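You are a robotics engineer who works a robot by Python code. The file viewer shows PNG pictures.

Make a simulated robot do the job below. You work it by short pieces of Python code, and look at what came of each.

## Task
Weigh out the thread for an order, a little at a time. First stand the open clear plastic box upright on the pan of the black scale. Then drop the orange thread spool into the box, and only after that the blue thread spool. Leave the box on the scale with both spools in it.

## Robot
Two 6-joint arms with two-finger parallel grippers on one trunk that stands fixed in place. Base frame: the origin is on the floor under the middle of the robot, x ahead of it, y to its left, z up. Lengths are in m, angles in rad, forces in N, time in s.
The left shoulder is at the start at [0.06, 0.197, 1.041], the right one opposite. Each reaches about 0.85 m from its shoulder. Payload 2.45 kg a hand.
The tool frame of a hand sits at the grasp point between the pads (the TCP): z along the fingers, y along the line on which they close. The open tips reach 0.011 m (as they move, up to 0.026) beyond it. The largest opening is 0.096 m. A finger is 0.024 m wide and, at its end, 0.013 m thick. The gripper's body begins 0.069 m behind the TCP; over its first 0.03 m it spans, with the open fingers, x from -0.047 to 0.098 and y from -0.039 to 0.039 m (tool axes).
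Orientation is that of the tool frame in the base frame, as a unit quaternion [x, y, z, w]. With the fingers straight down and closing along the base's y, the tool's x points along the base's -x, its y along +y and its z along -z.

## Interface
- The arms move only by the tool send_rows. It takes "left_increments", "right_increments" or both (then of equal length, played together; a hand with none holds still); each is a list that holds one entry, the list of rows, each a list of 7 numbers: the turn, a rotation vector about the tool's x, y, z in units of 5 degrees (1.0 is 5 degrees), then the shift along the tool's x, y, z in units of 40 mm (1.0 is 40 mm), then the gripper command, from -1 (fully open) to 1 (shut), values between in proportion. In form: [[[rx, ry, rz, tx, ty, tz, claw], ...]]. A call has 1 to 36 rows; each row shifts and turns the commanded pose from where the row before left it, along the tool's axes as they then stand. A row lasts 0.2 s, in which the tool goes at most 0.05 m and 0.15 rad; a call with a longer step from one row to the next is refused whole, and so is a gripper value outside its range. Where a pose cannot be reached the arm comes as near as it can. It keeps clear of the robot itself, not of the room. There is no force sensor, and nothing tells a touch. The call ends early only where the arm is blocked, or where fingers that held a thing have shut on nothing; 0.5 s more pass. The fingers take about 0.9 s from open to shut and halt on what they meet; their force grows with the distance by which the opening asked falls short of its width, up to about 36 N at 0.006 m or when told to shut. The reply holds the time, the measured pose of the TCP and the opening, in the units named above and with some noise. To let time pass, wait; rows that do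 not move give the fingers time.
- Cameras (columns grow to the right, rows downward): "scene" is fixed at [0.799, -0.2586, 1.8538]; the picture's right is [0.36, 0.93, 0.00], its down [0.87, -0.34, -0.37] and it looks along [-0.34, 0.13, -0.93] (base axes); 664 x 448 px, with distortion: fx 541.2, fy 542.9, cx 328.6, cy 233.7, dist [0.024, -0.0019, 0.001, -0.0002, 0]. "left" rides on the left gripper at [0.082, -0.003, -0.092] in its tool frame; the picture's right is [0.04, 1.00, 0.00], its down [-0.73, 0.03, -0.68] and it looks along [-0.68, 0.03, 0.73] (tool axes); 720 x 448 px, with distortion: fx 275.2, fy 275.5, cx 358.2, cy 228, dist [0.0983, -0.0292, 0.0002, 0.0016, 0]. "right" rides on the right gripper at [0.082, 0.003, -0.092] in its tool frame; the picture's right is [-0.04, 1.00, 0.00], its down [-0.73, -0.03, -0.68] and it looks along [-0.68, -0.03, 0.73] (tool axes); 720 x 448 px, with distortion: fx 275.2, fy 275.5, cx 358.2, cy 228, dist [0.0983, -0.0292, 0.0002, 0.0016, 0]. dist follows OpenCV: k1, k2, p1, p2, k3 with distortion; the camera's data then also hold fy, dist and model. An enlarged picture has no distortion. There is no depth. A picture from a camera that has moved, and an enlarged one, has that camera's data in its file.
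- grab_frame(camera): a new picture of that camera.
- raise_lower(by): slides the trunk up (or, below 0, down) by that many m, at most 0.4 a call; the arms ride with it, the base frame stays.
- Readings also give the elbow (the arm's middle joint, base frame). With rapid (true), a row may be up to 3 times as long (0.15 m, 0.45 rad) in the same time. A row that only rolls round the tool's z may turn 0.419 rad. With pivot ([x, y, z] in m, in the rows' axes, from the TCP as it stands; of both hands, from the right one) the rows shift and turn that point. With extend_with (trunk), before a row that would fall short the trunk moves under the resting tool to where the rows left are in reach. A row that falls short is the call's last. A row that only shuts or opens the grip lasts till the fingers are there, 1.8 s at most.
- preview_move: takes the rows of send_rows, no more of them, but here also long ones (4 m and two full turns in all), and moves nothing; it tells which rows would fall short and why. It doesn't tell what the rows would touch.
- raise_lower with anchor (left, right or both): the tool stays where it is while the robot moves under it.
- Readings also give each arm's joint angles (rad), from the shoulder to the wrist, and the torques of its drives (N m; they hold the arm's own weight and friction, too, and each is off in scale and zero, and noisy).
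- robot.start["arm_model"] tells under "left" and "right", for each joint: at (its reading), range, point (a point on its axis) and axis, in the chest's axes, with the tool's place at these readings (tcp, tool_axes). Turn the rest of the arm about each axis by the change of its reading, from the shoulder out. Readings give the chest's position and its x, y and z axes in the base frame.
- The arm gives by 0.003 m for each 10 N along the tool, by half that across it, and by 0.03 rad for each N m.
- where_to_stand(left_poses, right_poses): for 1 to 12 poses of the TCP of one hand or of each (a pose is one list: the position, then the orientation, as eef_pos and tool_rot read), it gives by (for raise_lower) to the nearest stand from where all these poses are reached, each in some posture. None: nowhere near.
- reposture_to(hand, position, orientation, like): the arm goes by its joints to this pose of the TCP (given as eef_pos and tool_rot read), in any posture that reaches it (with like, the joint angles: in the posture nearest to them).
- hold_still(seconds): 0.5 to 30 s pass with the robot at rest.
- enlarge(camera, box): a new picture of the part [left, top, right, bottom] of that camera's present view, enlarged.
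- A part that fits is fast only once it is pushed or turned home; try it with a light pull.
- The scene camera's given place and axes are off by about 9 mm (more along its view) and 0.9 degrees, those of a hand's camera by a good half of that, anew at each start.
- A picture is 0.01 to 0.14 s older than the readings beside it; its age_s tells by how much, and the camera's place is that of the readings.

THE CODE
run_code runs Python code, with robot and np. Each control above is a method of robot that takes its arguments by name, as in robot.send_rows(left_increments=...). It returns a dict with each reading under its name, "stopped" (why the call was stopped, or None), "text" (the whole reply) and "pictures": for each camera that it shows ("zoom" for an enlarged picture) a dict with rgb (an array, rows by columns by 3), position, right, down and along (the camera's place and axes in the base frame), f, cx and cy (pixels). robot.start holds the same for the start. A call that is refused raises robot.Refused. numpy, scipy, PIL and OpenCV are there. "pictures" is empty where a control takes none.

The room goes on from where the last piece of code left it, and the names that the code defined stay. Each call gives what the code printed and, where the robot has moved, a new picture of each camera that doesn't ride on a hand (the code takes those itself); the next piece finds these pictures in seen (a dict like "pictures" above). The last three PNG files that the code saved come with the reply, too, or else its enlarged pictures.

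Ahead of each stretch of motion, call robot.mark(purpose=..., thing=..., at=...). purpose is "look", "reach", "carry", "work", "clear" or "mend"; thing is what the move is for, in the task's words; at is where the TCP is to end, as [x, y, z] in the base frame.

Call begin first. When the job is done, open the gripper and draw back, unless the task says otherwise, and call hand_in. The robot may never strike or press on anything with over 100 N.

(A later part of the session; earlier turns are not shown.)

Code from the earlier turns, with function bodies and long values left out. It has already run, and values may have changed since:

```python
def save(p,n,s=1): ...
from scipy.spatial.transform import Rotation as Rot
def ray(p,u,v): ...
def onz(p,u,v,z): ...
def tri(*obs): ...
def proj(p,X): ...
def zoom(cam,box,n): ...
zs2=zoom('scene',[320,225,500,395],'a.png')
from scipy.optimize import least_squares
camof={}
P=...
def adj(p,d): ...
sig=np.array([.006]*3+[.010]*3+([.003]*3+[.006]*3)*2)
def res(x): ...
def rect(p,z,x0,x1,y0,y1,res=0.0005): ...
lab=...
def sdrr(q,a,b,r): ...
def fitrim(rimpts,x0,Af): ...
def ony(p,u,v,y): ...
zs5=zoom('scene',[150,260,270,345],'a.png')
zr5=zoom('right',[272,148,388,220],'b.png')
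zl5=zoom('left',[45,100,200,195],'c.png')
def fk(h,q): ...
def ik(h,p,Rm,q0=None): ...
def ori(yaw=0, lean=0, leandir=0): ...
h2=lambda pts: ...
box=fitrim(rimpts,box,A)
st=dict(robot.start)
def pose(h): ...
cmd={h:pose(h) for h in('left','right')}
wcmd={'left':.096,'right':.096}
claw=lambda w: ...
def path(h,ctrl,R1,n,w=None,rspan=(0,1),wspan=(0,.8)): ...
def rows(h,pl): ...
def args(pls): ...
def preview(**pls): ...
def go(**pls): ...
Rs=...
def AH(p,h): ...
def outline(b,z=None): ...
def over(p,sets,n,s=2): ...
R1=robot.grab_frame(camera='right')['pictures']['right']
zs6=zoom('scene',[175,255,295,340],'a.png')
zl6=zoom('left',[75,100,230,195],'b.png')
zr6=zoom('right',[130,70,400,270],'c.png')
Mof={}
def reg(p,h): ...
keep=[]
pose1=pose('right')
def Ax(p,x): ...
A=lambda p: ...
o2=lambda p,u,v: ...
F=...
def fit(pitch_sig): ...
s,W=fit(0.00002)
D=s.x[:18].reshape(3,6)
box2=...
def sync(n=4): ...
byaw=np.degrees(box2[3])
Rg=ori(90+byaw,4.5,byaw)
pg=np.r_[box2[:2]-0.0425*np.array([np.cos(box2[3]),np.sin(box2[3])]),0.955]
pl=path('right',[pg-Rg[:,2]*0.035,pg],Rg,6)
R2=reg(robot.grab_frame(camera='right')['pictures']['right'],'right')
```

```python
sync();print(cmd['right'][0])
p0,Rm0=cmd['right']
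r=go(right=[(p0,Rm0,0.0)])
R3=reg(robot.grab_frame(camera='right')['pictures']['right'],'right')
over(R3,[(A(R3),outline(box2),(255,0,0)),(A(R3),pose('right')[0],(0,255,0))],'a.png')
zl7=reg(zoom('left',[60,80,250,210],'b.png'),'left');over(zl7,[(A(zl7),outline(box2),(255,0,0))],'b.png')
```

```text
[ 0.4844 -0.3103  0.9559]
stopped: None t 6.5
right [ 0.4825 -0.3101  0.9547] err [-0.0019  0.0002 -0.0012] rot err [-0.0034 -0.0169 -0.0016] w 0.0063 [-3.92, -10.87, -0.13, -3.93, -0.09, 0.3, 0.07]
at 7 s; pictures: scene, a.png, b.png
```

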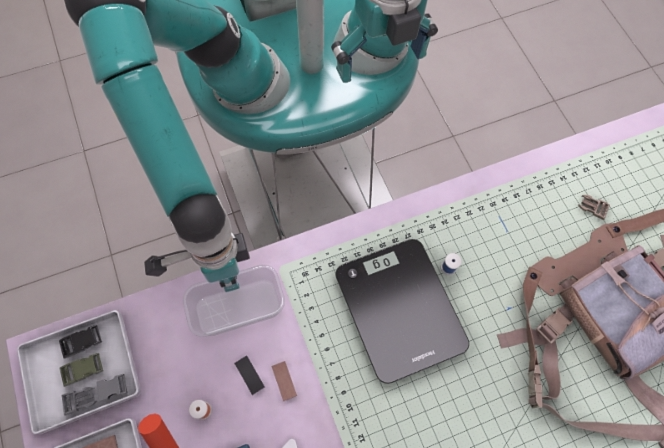

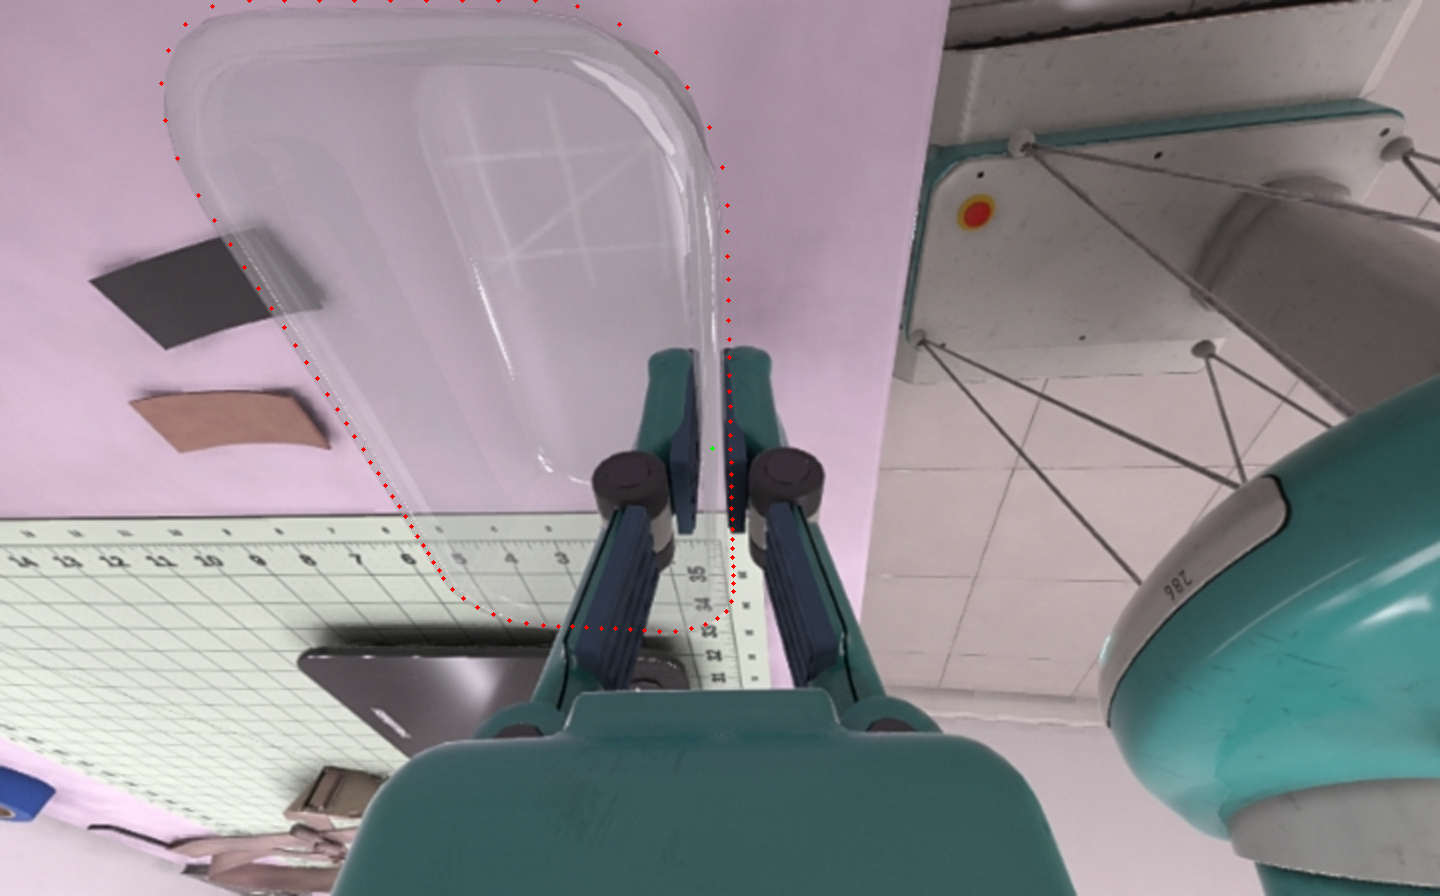

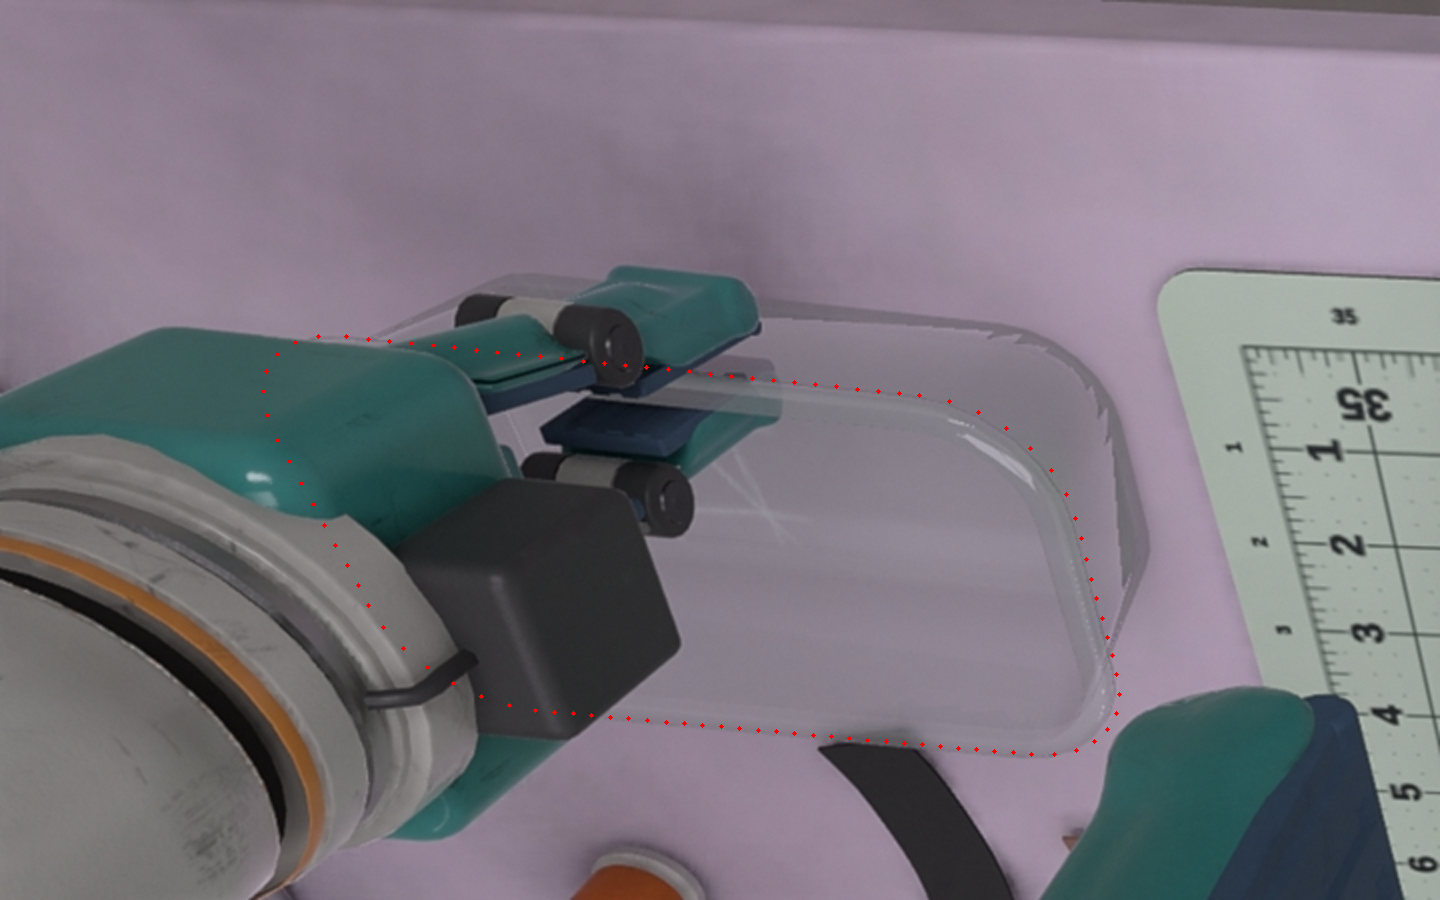

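```python
sync();grasp=cmd['right']
for uv in [(137,130),(150,103),(335,37),(362,52),(487,310),(475,337),(285,415),(250,402)]: print(onz(A(zs2),*uv,.92))
Rp=ori(90,5.5,0);pp=np.array([0.600,-0.051,0.976])
hov=pp+[0,0,0.025]
plr=path('right',[grasp[0]+[0,0,0.09],hov+[-0.01,-0.03,0.06],hov],Rp,14,rspan=(.15,.9))
pll=path('left',[[0.43,0.13,1.22],[0.54,0.13,1.09]],ori(0,15,0),11,w=0.05);pll+=[pll[-1]]*3
preview(right=plr,left=pll)
ql=qr=None
def segs(h,q):
    t,_,p=fk(h,q);P_=[p[3],p[4],p[5],p[6],t];return np.vstack([np.linspace(a,b,12) for a,b in zip(P_,P_[1:])])
for a,b in zip(plr,pll):
    qr,e1=ik('right',a[0],a[1],qr);ql,e2=ik('left',b[0],b[1],ql)
    print(a[0],ql,round(np.linalg.norm(segs('right',qr)[:,None]-segs('left',ql)[None],axis=2).min(),3))
```

```text
[ 0.5348 -0.1331  0.92  ]
[ 0.5204 -0.1179  0.92  ]
[0.5225 0.0186 0.92  ]
[0.5393 0.0312 0.92  ]
[0.7283 0.0309 0.92  ]
[0.7408 0.016  0.92  ]
[ 0.7406 -0.1161  0.92  ]
[ 0.7253 -0.1333  0.92  ]
right_increments 14 max step 0.029967650436550475 0.008821542218896822
left_increments 14 max step 0.03362243894591652 0.03007819443937086
every row is in reach
[ 0.4826 -0.3098  0.9603] [-0.8203  0.4487  0.      1.0639 -0.253   1.873   0.7708] 0.314
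[ 0.4846 -0.3057  0.9755] [-0.7823  0.4061  0.      1.1284 -0.2743  1.8276  0.7348] 0.328
[ 0.4909 -0.2922  0.9943] [-0.7239  0.3575  0.      1.2086 -0.3025  1.7597  0.6827] 0.339
[ 0.501  -0.2705  1.0103] [-0.6571  0.3213  0.      1.2826 -0.33    1.6793  0.6278] 0.343
[ 0.5127 -0.2453  1.0216] [-0.5896  0.3026  0.      1.3452 -0.3542  1.5907  0.5781] 0.338
[ 0.5249 -0.219   1.0293] [-0.5255  0.3013  0.      1.3971 -0.3758  1.4953  0.5372] 0.328
[ 0.5373 -0.1922  1.034 ] [-0.468   0.3159  0.      1.4388 -0.3961  1.3959  0.5076] 0.312
[ 0.5498 -0.165   1.0363] [-0.4186  0.3443  0.      1.4703 -0.4169  1.2954  0.49  ] 0.292
[ 0.5622 -0.1378  1.0361] [-0.3803  0.3811  0.      1.4906 -0.4379  1.2037  0.4841] 0.269
[ 0.5745 -0.1106  1.033 ] [-0.3573  0.412   0.      1.4997 -0.4542  1.1408  0.4855] 0.243
[ 0.5859 -0.0849  1.0263] [-0.3497  0.4241  0.      1.5019 -0.4605  1.1186  0.4871] 0.218
[ 0.5946 -0.0648  1.0162] [-0.3497  0.4241  0.      1.5019 -0.4605  1.1186  0.4871] 0.201
[ 0.599  -0.0538  1.0057] [-0.3497  0.4241  0.      1.5019 -0.4605  1.1186  0.4871] 0.191
[ 0.6   -0.051  1.001] [-0.3497  0.4241  0.      1.5019 -0.4605  1.1186  0.4871] 0.188
at 7 s; pictures: scene
```

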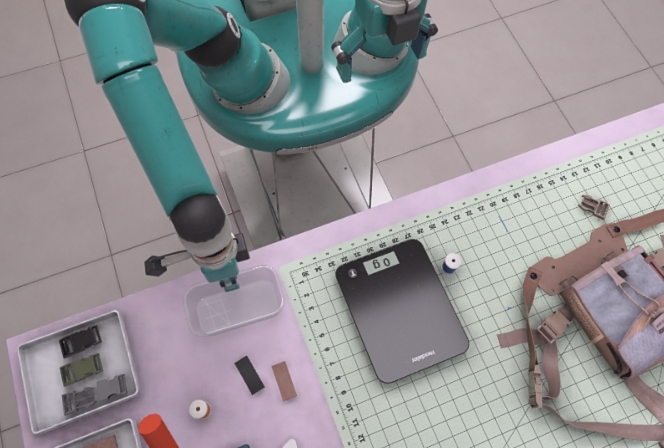

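```python
robot.mark(purpose='carry',thing='clear plastic box',at=[float(x) for x in pp])
r=go(right=plr,left=pll);sync()
Tb=lambda X,ps:(np.atleast_2d(X)-grasp[0])@grasp[1]@ps[1].T+ps[0]
O=Tb(outline(box2),pose('right'))
R4=reg(robot.grab_frame(camera='right')['pictures']['right'],'right');over(R4,[(A(R4),O,(255,0,0))],'a.png')
L4=reg(robot.grab_frame(camera='left')['pictures']['left'],'left');over(L4,[(A(L4),O,(255,0,0)),(A(L4),np.array([W[k] for k in('blue','d1','d2','d3','d4','arrow','snap1')]),(0,255,0))],'b.png')
zs8=reg(zoom('scene',[320,225,500,395],'c.png'),'scene');over(zs8,[(A(zs8),O,(255,0,0))],'c.png')
```

```text
stopped: None t 10.3
right [ 0.6009 -0.0513  1.0008] err [ 0.0009 -0.0003 -0.0002] rot err [0.0026 0.0139 0.0044] w 0.0063 [-6.54, -16.91, -0.09, -6.29, -0.11, -0.19, 0.02]
left [0.5387 0.129  1.0906] err [-0.0013 -0.001   0.0006] rot err [-0.0003  0.0052  0.002 ] w 0.0506 [-4.45, -11.05, -0.75, -5.81, -0.02, -0.24, -0.26]
at 10 s; pictures: scene, a.png, b.png, c.png
```

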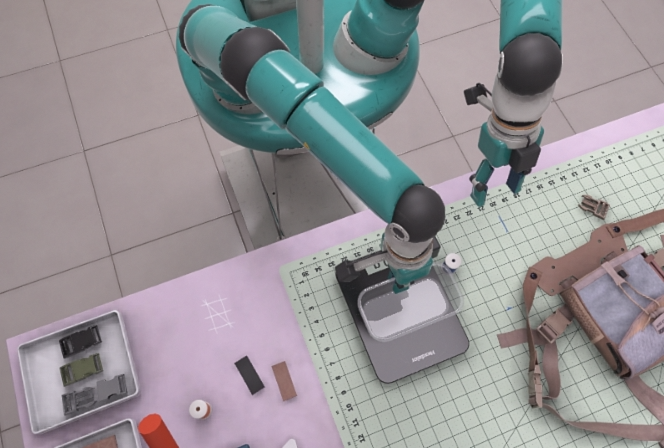

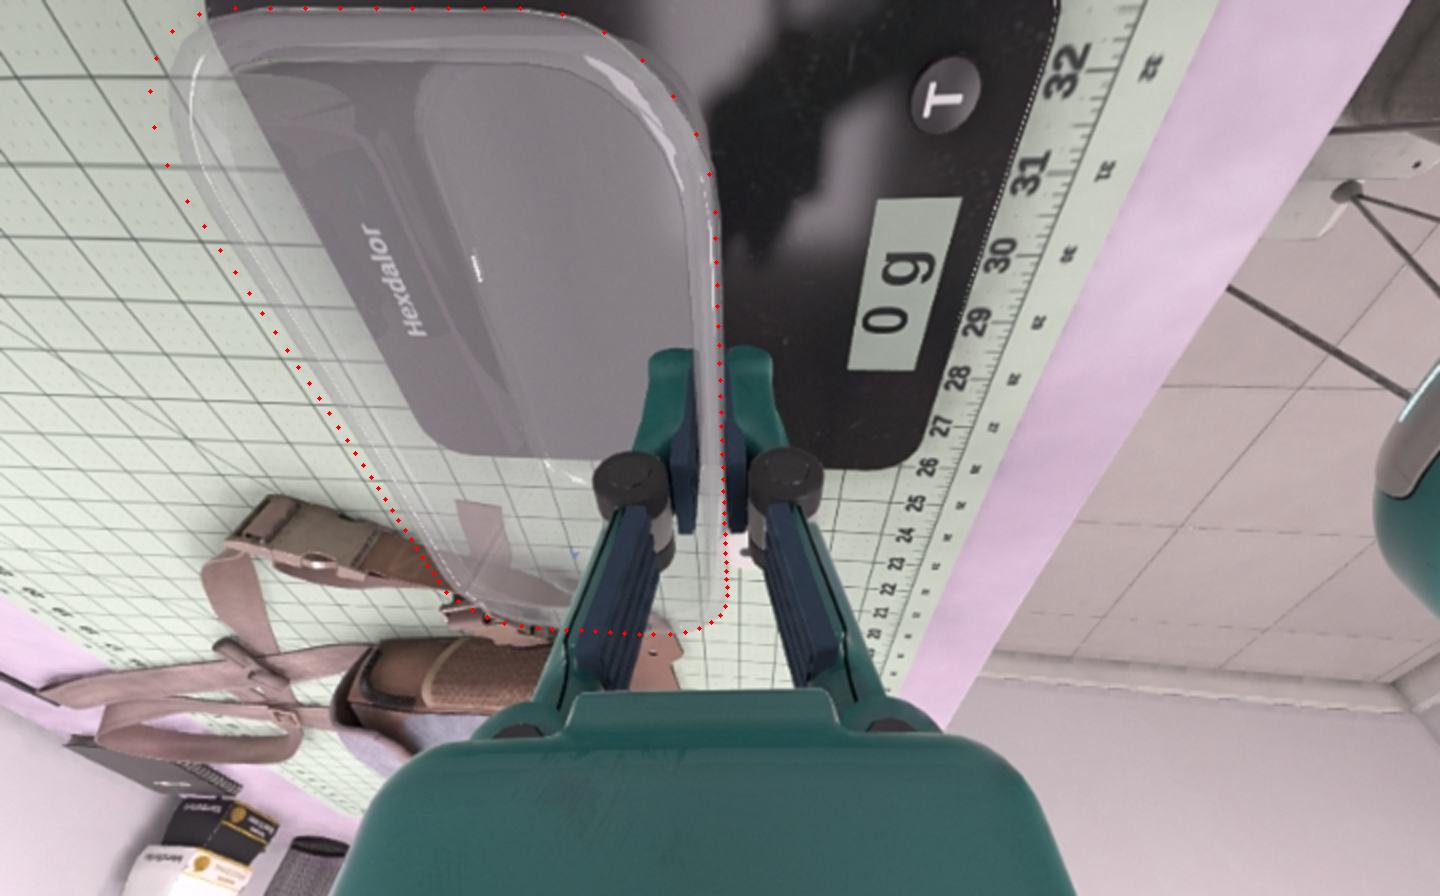

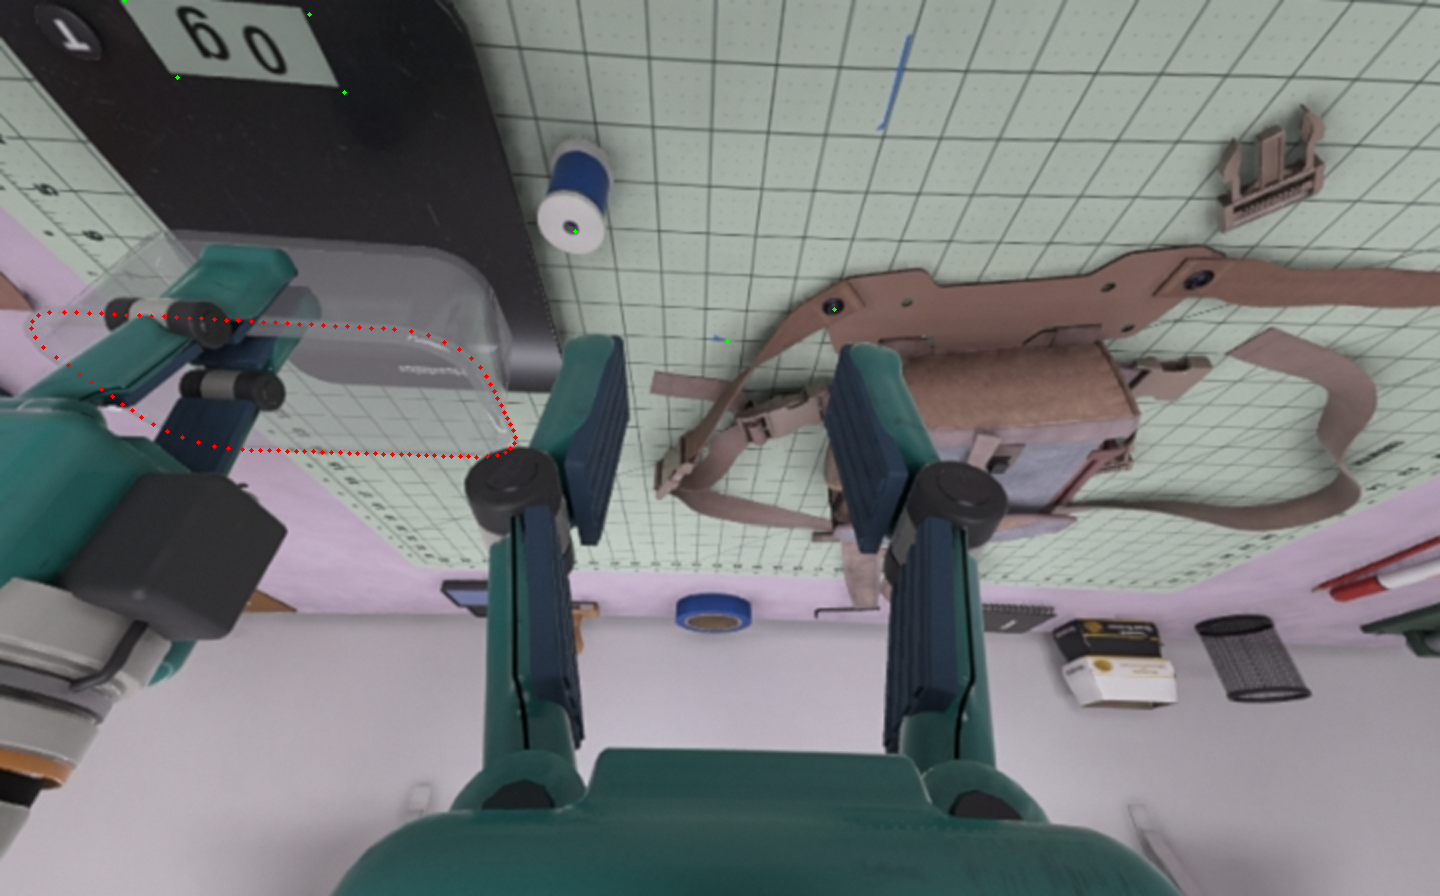

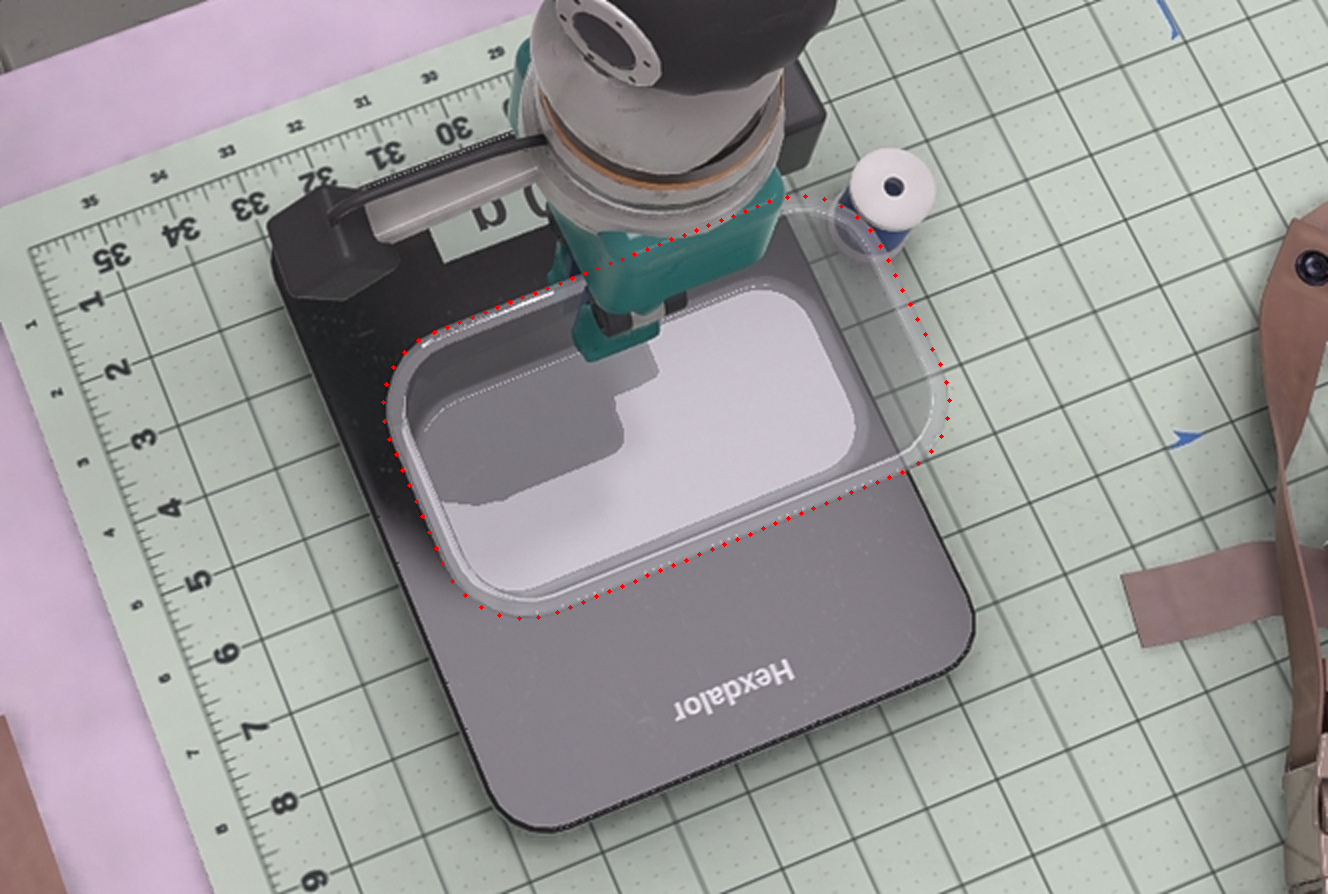

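```python
for k,uv in dict(d1=(962,198),d4=(877,199),d2=(915,370),d3=(847,369),T=(945,97),logo=(393,281),s1=(501,506),s2=(457,500)).items(): P[k].append(o2(R4,*uv))
for k,uv in dict(d4=(171,72),d3=(338,86),d2=(302,7),blue=(571,227),arrow=(728,339),snap1=(834,306),snap2=(1198,279),s1=(654,372),s2=(651,393),logo=(432,370)).items(): P[k].append(o2(L4,*uv))
pL4=pose('left');pR4=pose('right')
F+=[(L4,pL4,-1,.0506,1,*h2([(622,339)])[0]),(L4,pL4,1,.0506,1,*h2([(840,347)])[0])]
s,W=fit(0.00002);D=s.x[:18].reshape(3,6)
for k in ('orange','blue','d1','d2','d3','d4','T','logo','chalk1','grid'): print(k,W[k])
print(grasp, pR4)
# far rim edge from right hand camera + scene camera
for uv in h2([(215,235),(300,355),(400,500)]): print('R',onz(A(R4),*uv,1.003),onz(A(R4),*uv,1.0))
for uv in h2([(650,574),(850,493)]): print('S',onz(A(zs8),*uv,1.003))
print(O.min(0),O.max(0))
```

```text
[[-0.0086 -0.0001 -0.0216  0.0089 -0.0038 -0.0077]
 [-0.0055  0.0007  0.0055  0.0036  0.0024  0.0097]
 [ 0.002  -0.0044 -0.0035 -0.0015  0.002   0.0009]] 65.69251562260757 [ 0.487  -0.1825  0.8993  0.0016] 0.02534653047920663 [0.0122 0.0254]
orange [ 0.6643 -0.4192  0.9398]
blue [0.5919 0.0623 0.9423]
d1 [ 0.5318 -0.081   0.9179]
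d2 [ 0.5317 -0.0211  0.9176]
d3 [ 0.5557 -0.0216  0.9183]
d4 [ 0.5556 -0.0813  0.918 ]
T [ 0.544  -0.1059  0.9202]
logo [ 0.7195 -0.0517  0.9166]
chalk1 [ 0.5205 -0.3495  0.8977]
grid [ 0.4944 -0.207   0.8995]
(array([ 0.4825, -0.3101,  0.9547]), array([[-0.0722, -0.9934,  0.0889],
       [-0.9974,  0.0719, -0.0075],
       [ 0.001 , -0.0892, -0.996 ]])) (array([ 0.6009, -0.0513,  1.0008]), array([[ 0.0044, -0.9966,  0.082 ],
       [-1.    , -0.0041,  0.003 ],
       [-0.0027, -0.082 , -0.9966]]))
R [ 0.6836 -0.1019  1.003 ] [ 0.6867 -0.1006  1.    ]
R [ 0.6824 -0.0779  1.003 ] [ 0.6854 -0.0759  1.    ]
R [ 0.6806 -0.0344  1.003 ] [ 0.6836 -0.031   1.    ]
S [ 0.6864 -0.0791  1.003 ]
S [ 0.6862 -0.0143  1.003 ]
[ 0.5961 -0.133   1.0026] [0.6873 0.0301 1.0037]
at 10 s; pictures: none, as the robot has not moved
```

```python
sync();pp=np.array([0.601,-0.052,0.9755])
robot.mark(purpose='carry',thing='clear plastic box',at=[float(x) for x in pp])
r=go(right=path('right',[pp],ori(90,6.3,0),5));sync()
R5=reg(robot.grab_frame(camera='right')['pictures']['right'],'right');save(R5,'a.png',2)
zl9=reg(zoom('left',[0,0,340,230],'b.png'),'left');save(zl9,'b.png',2)
```

```text
stopped: None t 11.8
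right [ 0.5999 -0.0529  0.9737] err [-0.0011 -0.0009 -0.0018] rot err [-0.0027 -0.0061 -0.003 ] w 0.0063 [-6.04, -16.17, -0.14, -6.57, -0.08, -0.13, -0.03]
at 12 s; pictures: scene, a.png, b.png
```

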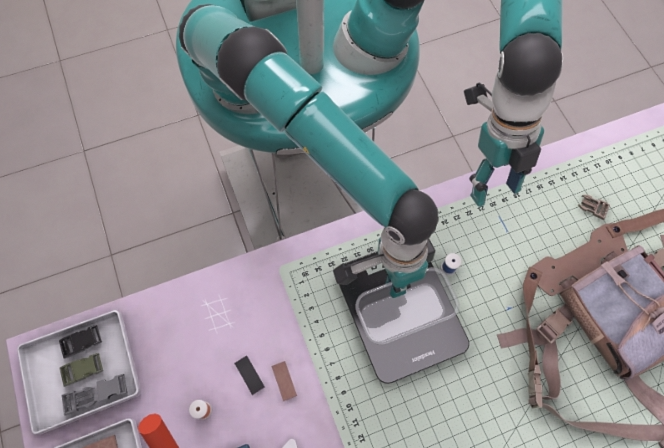

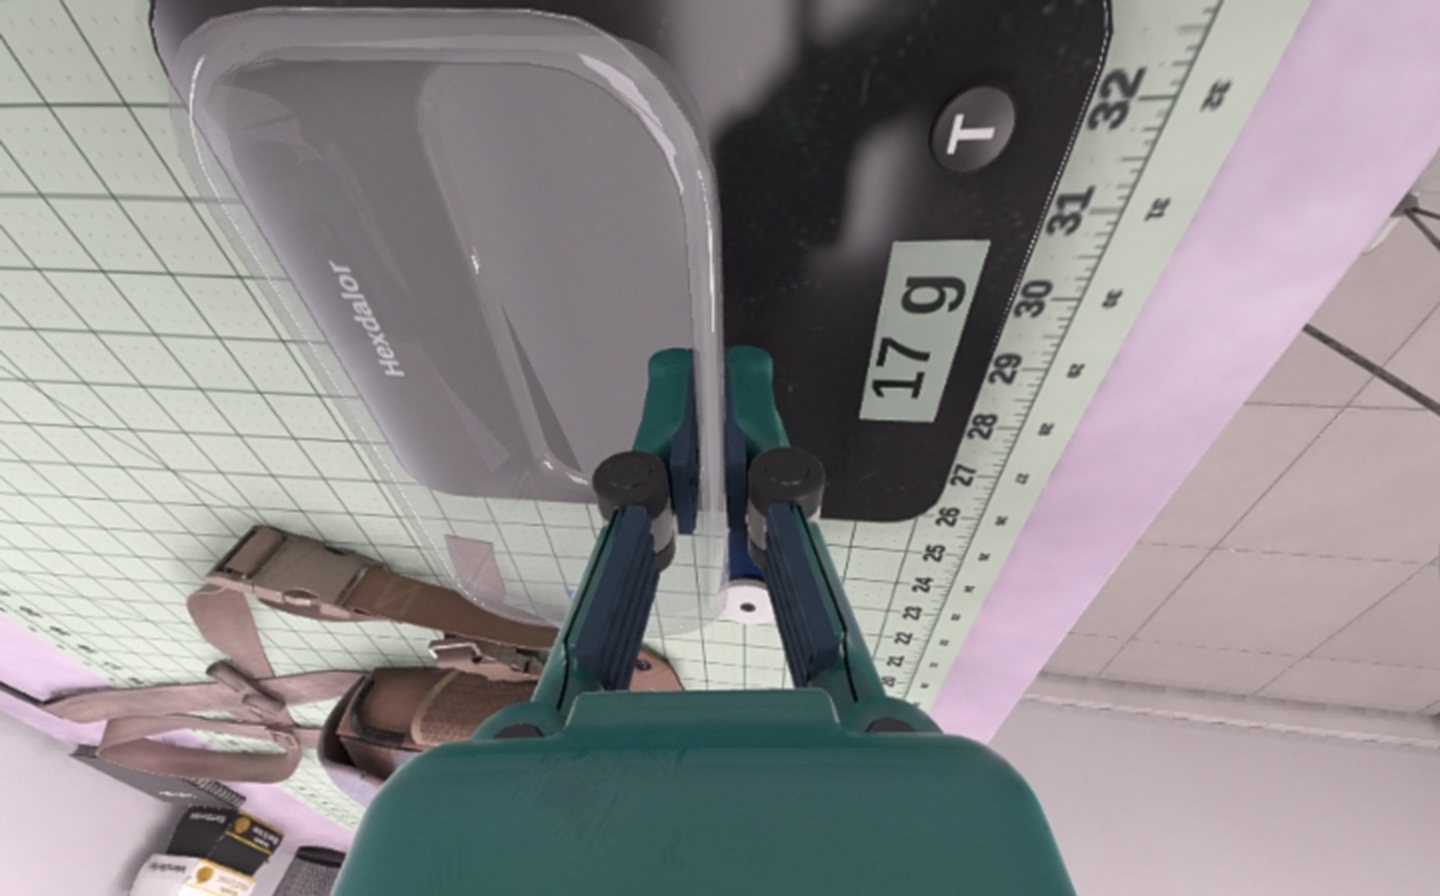

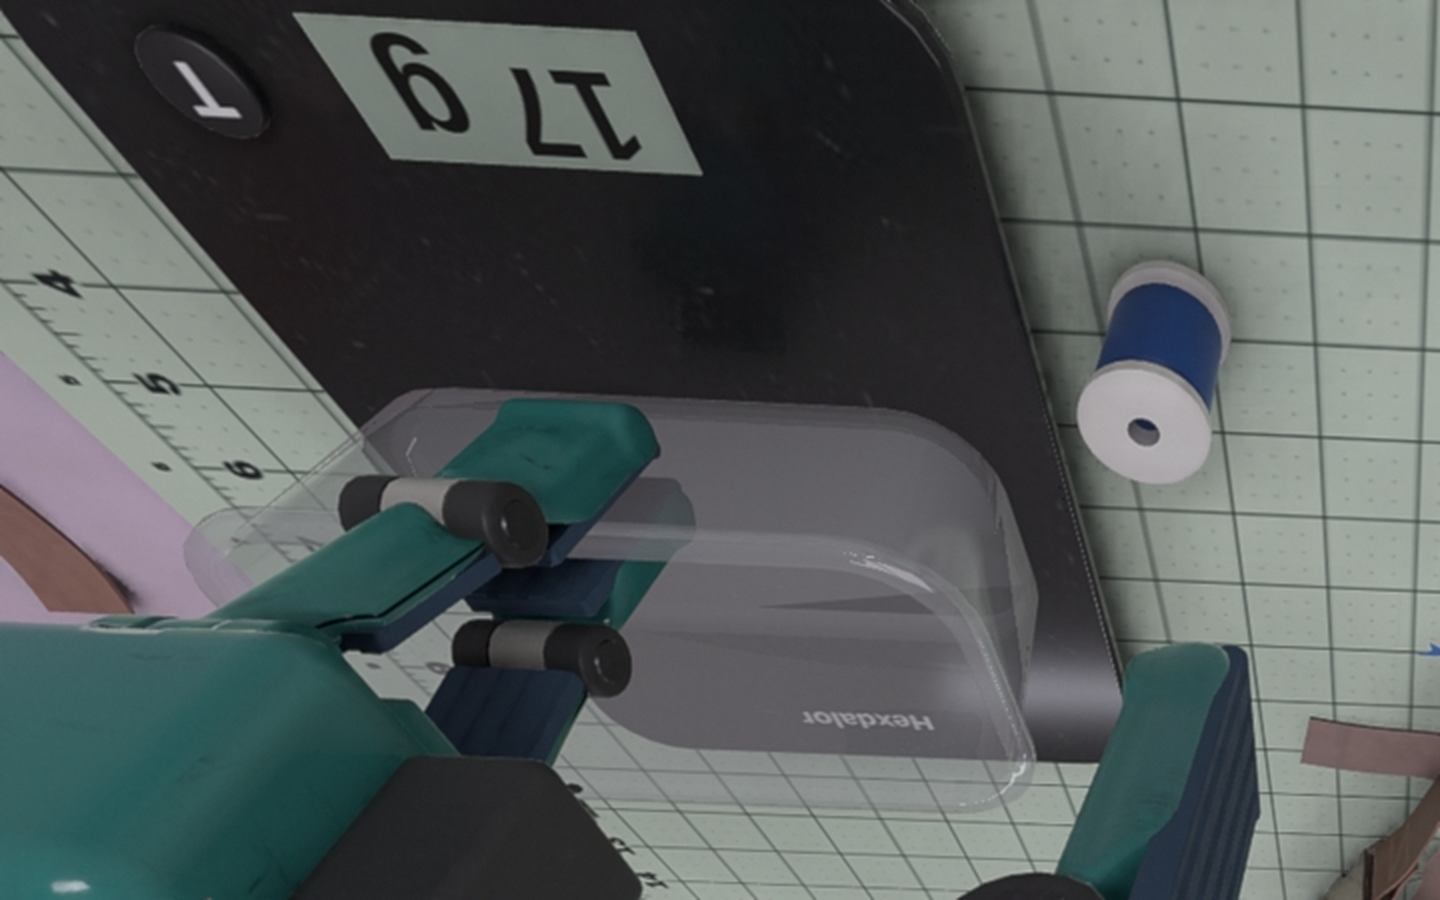

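```python
t,Rm=pose('right')
def tool_on_x(p,u,v,x,ps):
    o,r_=ray(A(p),u/2-.25,v/2-.25);o=(o-ps[0])@ps[1];r_=r_@ps[1];return o+r_*(x-o[0])/r_[0]
for nm,u,v,x in [('tip out',575,365,.011),('mid out',565,420,.011),('upper out',550,455,.011),('knuckle out',497,485,.016),('knuckle c',535,478,.016),('pad tip',626,354,.012),('pad top',600,460,.012)]: print(nm,tool_on_x(R1,u,v,x,pose1))
Ro=ori(0,20,0);po=np.r_[W['orange'][:2],0.935];preo=po-Ro[:,2]*0.06
wsave=wcmd['right'];wcmd['right']=0.032
p0=cmd['right'][0]
plo=path('right',[p0+[-0.004,0,0.05],p0+[-0.008,-0.005,0.10],preo-Ro[:,2]*0.08+[0,0.03,0],preo],Ro,20,w=0.052,rspan=(.12,.92),wspan=(.2,.8))
preview(right=plo);wcmd['right']=wsave
lever=np.linspace([0.842,-0.412,1.067],[0.704,-0.411,1.255],30)
qr=np.array(st['right_joint angles'])
for a in plo:
    qr,e=ik('right',a[0],a[1],qr);bx=a[0]+a[1]@[-.08,0,-.13]
    print(a[0],round(e,4),round(np.linalg.norm(segs('right',qr)[:,None]-lever[None],axis=2).min(),3),round(np.linalg.norm(lever-bx,axis=1).min(),3))
```

```text
tip out [ 0.011  -0.0339  0.0222]
mid out [ 0.011  -0.0321 -0.    ]
upper out [ 0.011  -0.0329 -0.0116]
knuckle out [ 0.016  -0.0385 -0.025 ]
knuckle c [ 0.016  -0.0319 -0.0234]
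pad tip [ 0.012  -0.0212  0.0252]
pad top [ 0.012  -0.0219 -0.0146]
right_increments 20 max step 0.02868211366219946 0.1262696555535442
every row is in reach
[ 0.5996 -0.0529  0.9774] 0.0 0.38 0.476
[ 0.5987 -0.0531  0.9884] 0.0 0.38 0.473
[ 0.5974 -0.0545  1.0057] 0.0 0.379 0.469
[ 0.5962 -0.0617  1.0271] 0.0 0.373 0.458
[ 0.5961 -0.0813  1.0444] 0.0 0.354 0.431
[ 0.5972 -0.108   1.0539] 0.0 0.328 0.398
[ 0.5988 -0.1362  1.059 ] 0.0 0.302 0.364
[ 0.6006 -0.1647  1.062 ] 0.0 0.276 0.329
[ 0.6027 -0.1932  1.0635] 0.0 0.252 0.294
[ 0.605  -0.2218  1.0638] 0.0 0.229 0.258
[ 0.6076 -0.2504  1.0628] 0.0 0.208 0.223
[ 0.6106 -0.2788  1.0604] 0.0 0.189 0.188
[ 0.614  -0.307   1.0564] 0.0 0.173 0.155
[ 0.6181 -0.3347  1.0502] 0.0 0.16 0.124
[ 0.623  -0.3612  1.0413] 0.0 0.152 0.1
[ 0.6285 -0.3844  1.0298] 0.0 0.148 0.086
[ 0.6342 -0.4019  1.0165] 0.0 0.147 0.085
[ 0.6392 -0.4127  1.0037] 0.0 0.147 0.088
[ 0.6426 -0.4178  0.9946] 0.0 0.147 0.091
[ 0.6438 -0.4192  0.9914] 0.0 0.147 0.092
at 12 s; pictures: scene
```

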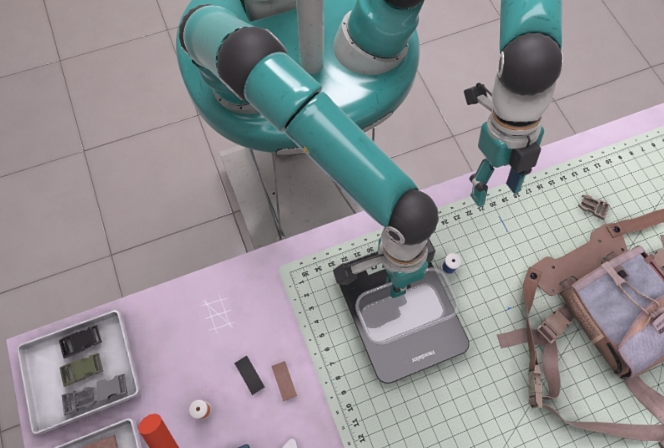

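```python
robot.mark(purpose='clear',thing='clear plastic box',at=[float(x) for x in cmd['right'][0]])
r=go(right=[(*cmd['right'],0.032)]);sync()
assert st['right_grip_width']>0.025
p0=cmd['right'][0]
plo=path('right',[p0+[-0.004,0,0.05],p0+[-0.008,-0.005,0.10],preo-Ro[:,2]*0.08+[0,0.03,0],preo],Ro,19,w=0.052,rspan=(.12,.92),wspan=(.2,.8))
robot.mark(purpose='reach',thing='orange thread spool',at=[float(x) for x in po])
r=go(right=plo);sync()
circ=lambda c,r=.014:np.array([np.array(c)+[r*np.cos(t),r*np.sin(t),0] for t in np.linspace(0,6.28,24)]+[c])
R6=reg(robot.grab_frame(camera='right')['pictures']['right'],'right');over(R6,[(A(R6),circ(W['orange']),(0,255,0))],'a.png')
zl10=reg(zoom('left',[0,0,340,230],'b.png'),'left');save(zl10,'b.png',2)
zs10=reg(zoom('scene',[320,225,500,395],'c.png'),'scene');save(zs10,'c.png',2)
```

```text
stopped: None t 12.5
right [ 0.6003 -0.0527  0.9734] err [ 0.0004  0.0002 -0.0003] rot err [0.0014 0.0014 0.0001] w 0.0318 [-6.34, -16.62, -0.1, -6.09, -0.13, -0.15, -0.01]
stopped: None t 16.6
right [ 0.6441 -0.4176  0.9922] err [0.0003 0.0016 0.0008] rot err [0.0009 0.0033 0.0063] w 0.052 [-6.19, -17.61, -0.08, -6.2, 0.06, -0.49, 0.01]
at 17 s; pictures: scene, a.png, b.png, c.png
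```

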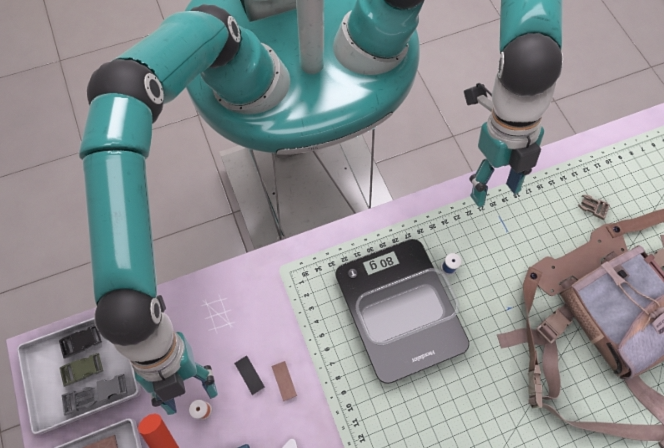

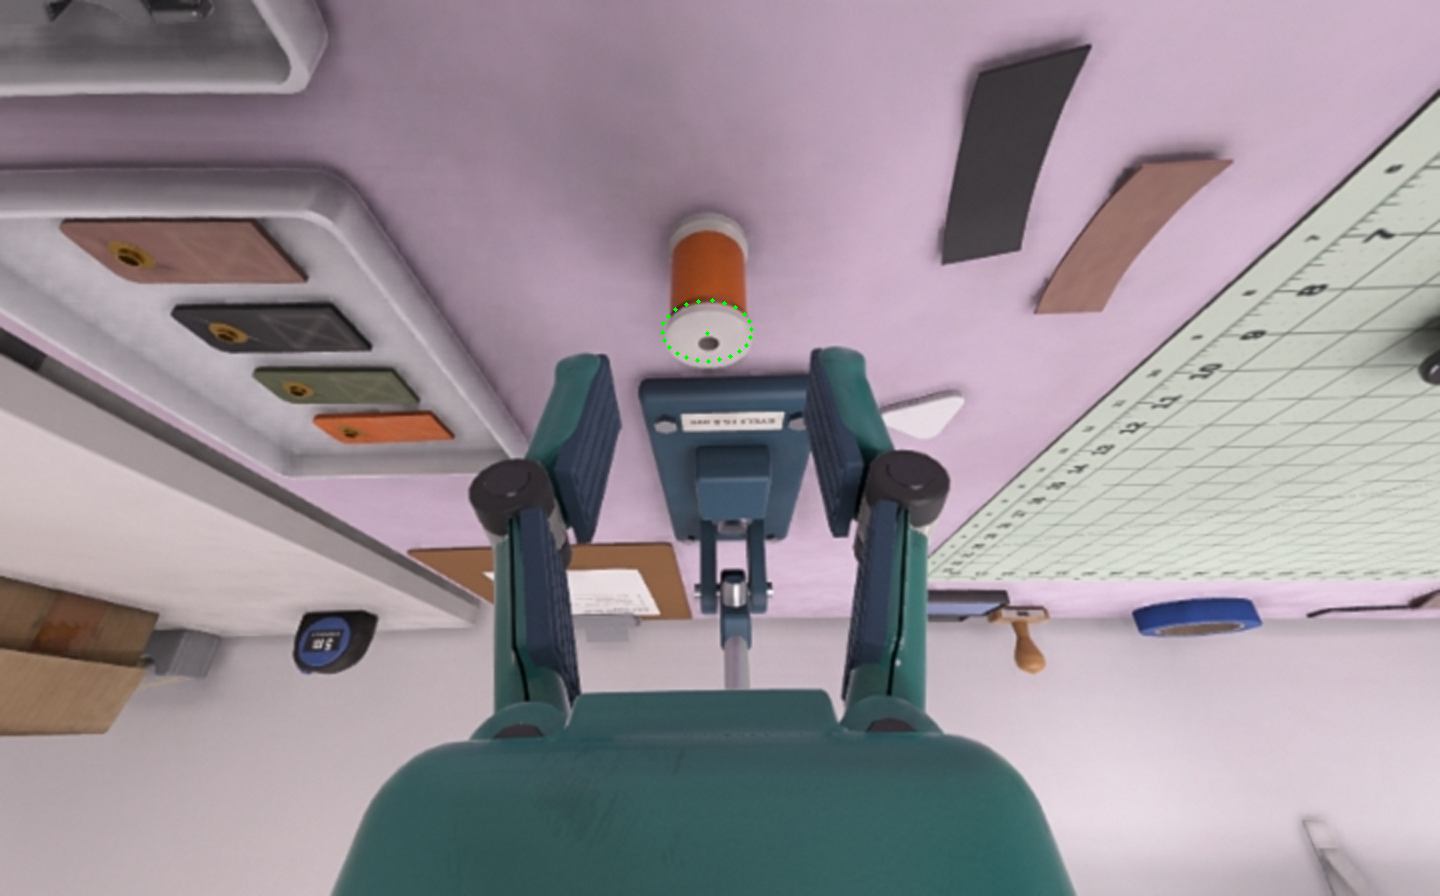

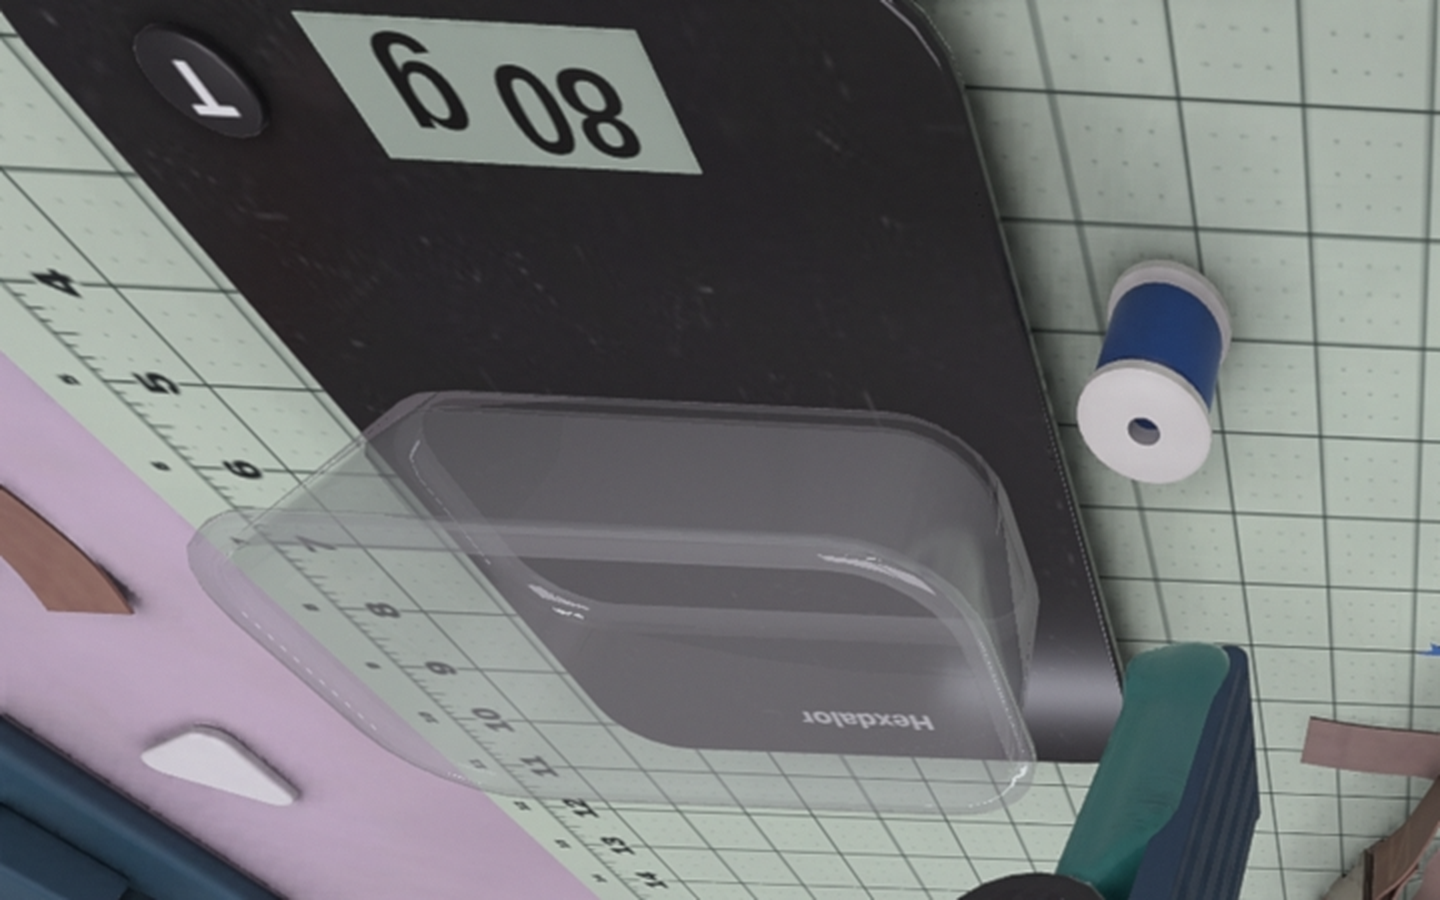

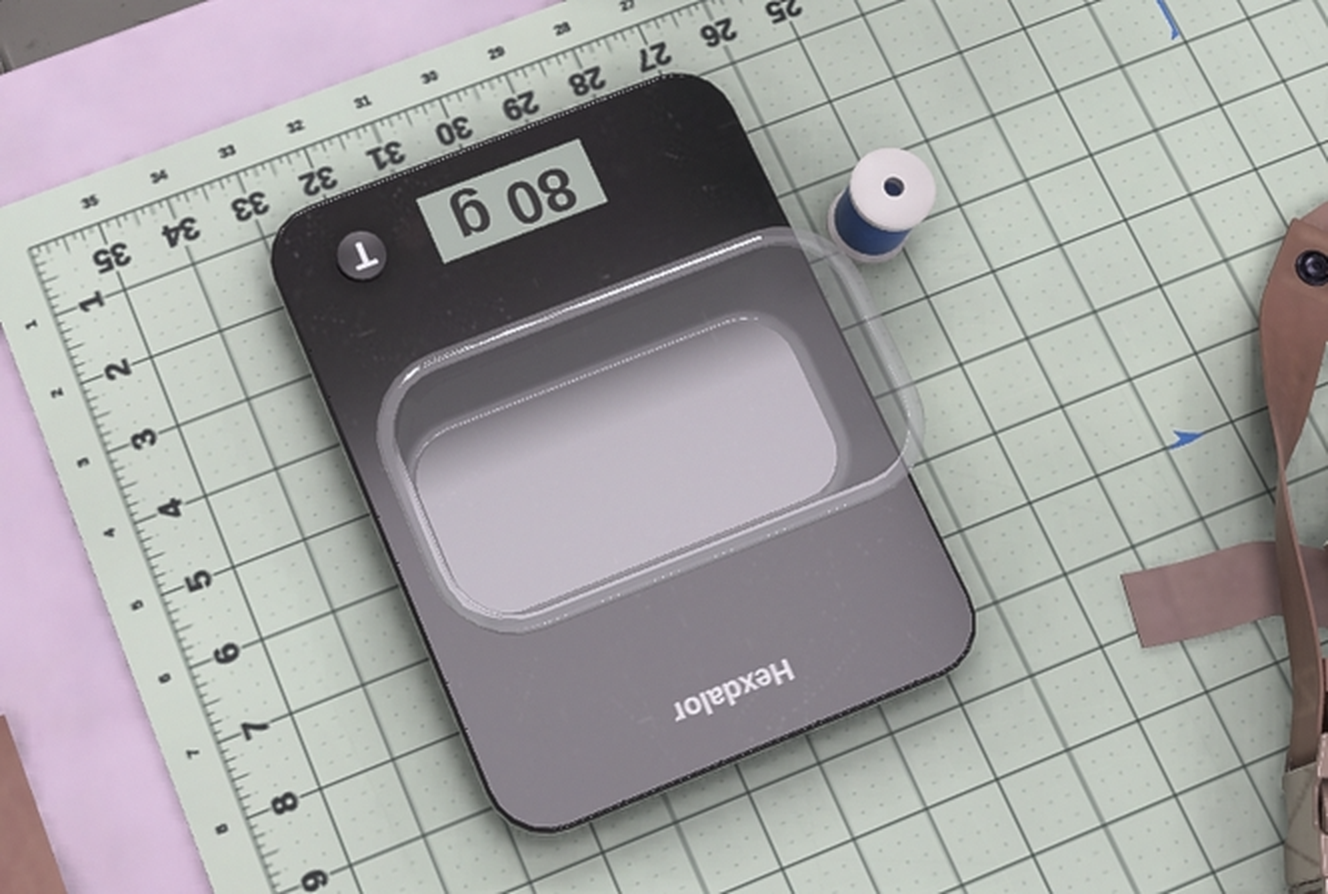

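```python
for k,uv in dict(orange=(708,343),b1=(981,72),b2=(1091,45),b3=(1020,250),b4=(942,264),n1=(1143,164),n2=(1233,160),n3=(1102,311),n4=(1035,313)).items(): P[k].append(o2(R6,*uv))
P['blue'].append(o2(R5,748,607))
s,W=fit(0.00002);D=s.x[:18].reshape(3,6)
for k in ('orange','blue','d1','d3','logo','chalk1','grid'): print(k,W[k])
oo=onz(A(R6),708/2-.25,343/2-.25,W['orange'][2]);print(oo)
box3=fitrim([(zs10,h2([(376,435),(386,390),(425,350),(600,286),(770,227),(820,232),(858,270),(895,350),(924,425),(912,475),(875,505),(700,570),(530,632),(470,622),(435,578),(405,510)])),
(zl10,h2([(187,552),(205,520),(250,506),(550,520),(840,535),(920,555),(975,615),(1036,760),(1020,797),(970,812),(700,803),(500,793),(400,755),(290,665)]))],[.64,-.052,.976,0,.046,.0815,.026],A)
po=np.r_[oo[:2],0.936]
assert np.linalg.norm(po[:2]-[.665,-.419])<.008
robot.mark(purpose='reach',thing='orange thread spool',at=[float(x) for x in po])
r=go(right=path('right',[po],Ro,6));sync()
R7=reg(robot.grab_frame(camera='right')['pictures']['right'],'right');over(R7,[(A(R7),circ(oo),(0,255,0))],'a.png')
```

```text
[[-0.0077  0.0004 -0.0179  0.0081 -0.0032 -0.0057]
 [-0.0071  0.0003  0.0093  0.0014 -0.0012  0.0113]
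 [ 0.0025 -0.0047  0.0004 -0.0031  0.003   0.0022]] 92.6215531610125 [ 0.4872 -0.1832  0.9032 -0.0002] 0.025325679292108237 [0.0126 0.0214]
orange [ 0.6651 -0.4197  0.9442]
blue [0.5917 0.0618 0.9464]
d1 [ 0.532  -0.0818  0.9218]
d3 [ 0.5556 -0.0223  0.9221]
logo [ 0.7196 -0.0524  0.9207]
chalk1 [ 0.521  -0.3503  0.9017]
grid [ 0.4946 -0.2077  0.9035]
[ 0.6658 -0.4196  0.9442]
[ 0.641  -0.0542  0.9795 -0.0017  0.0465  0.081   0.0258] -0.09909776478352451 0.0009476543862796357
stopped: None t 18.2
right [ 0.6656 -0.4215  0.9352] err [-0.0002 -0.0019 -0.0008] rot err [-0.0016 -0.0026 -0.0023] w 0.052 [-6.73, -18.72, -0.09, -6.26, 0.08, -0.56, 0.01]
at 18 s; pictures: scene, a.png
```

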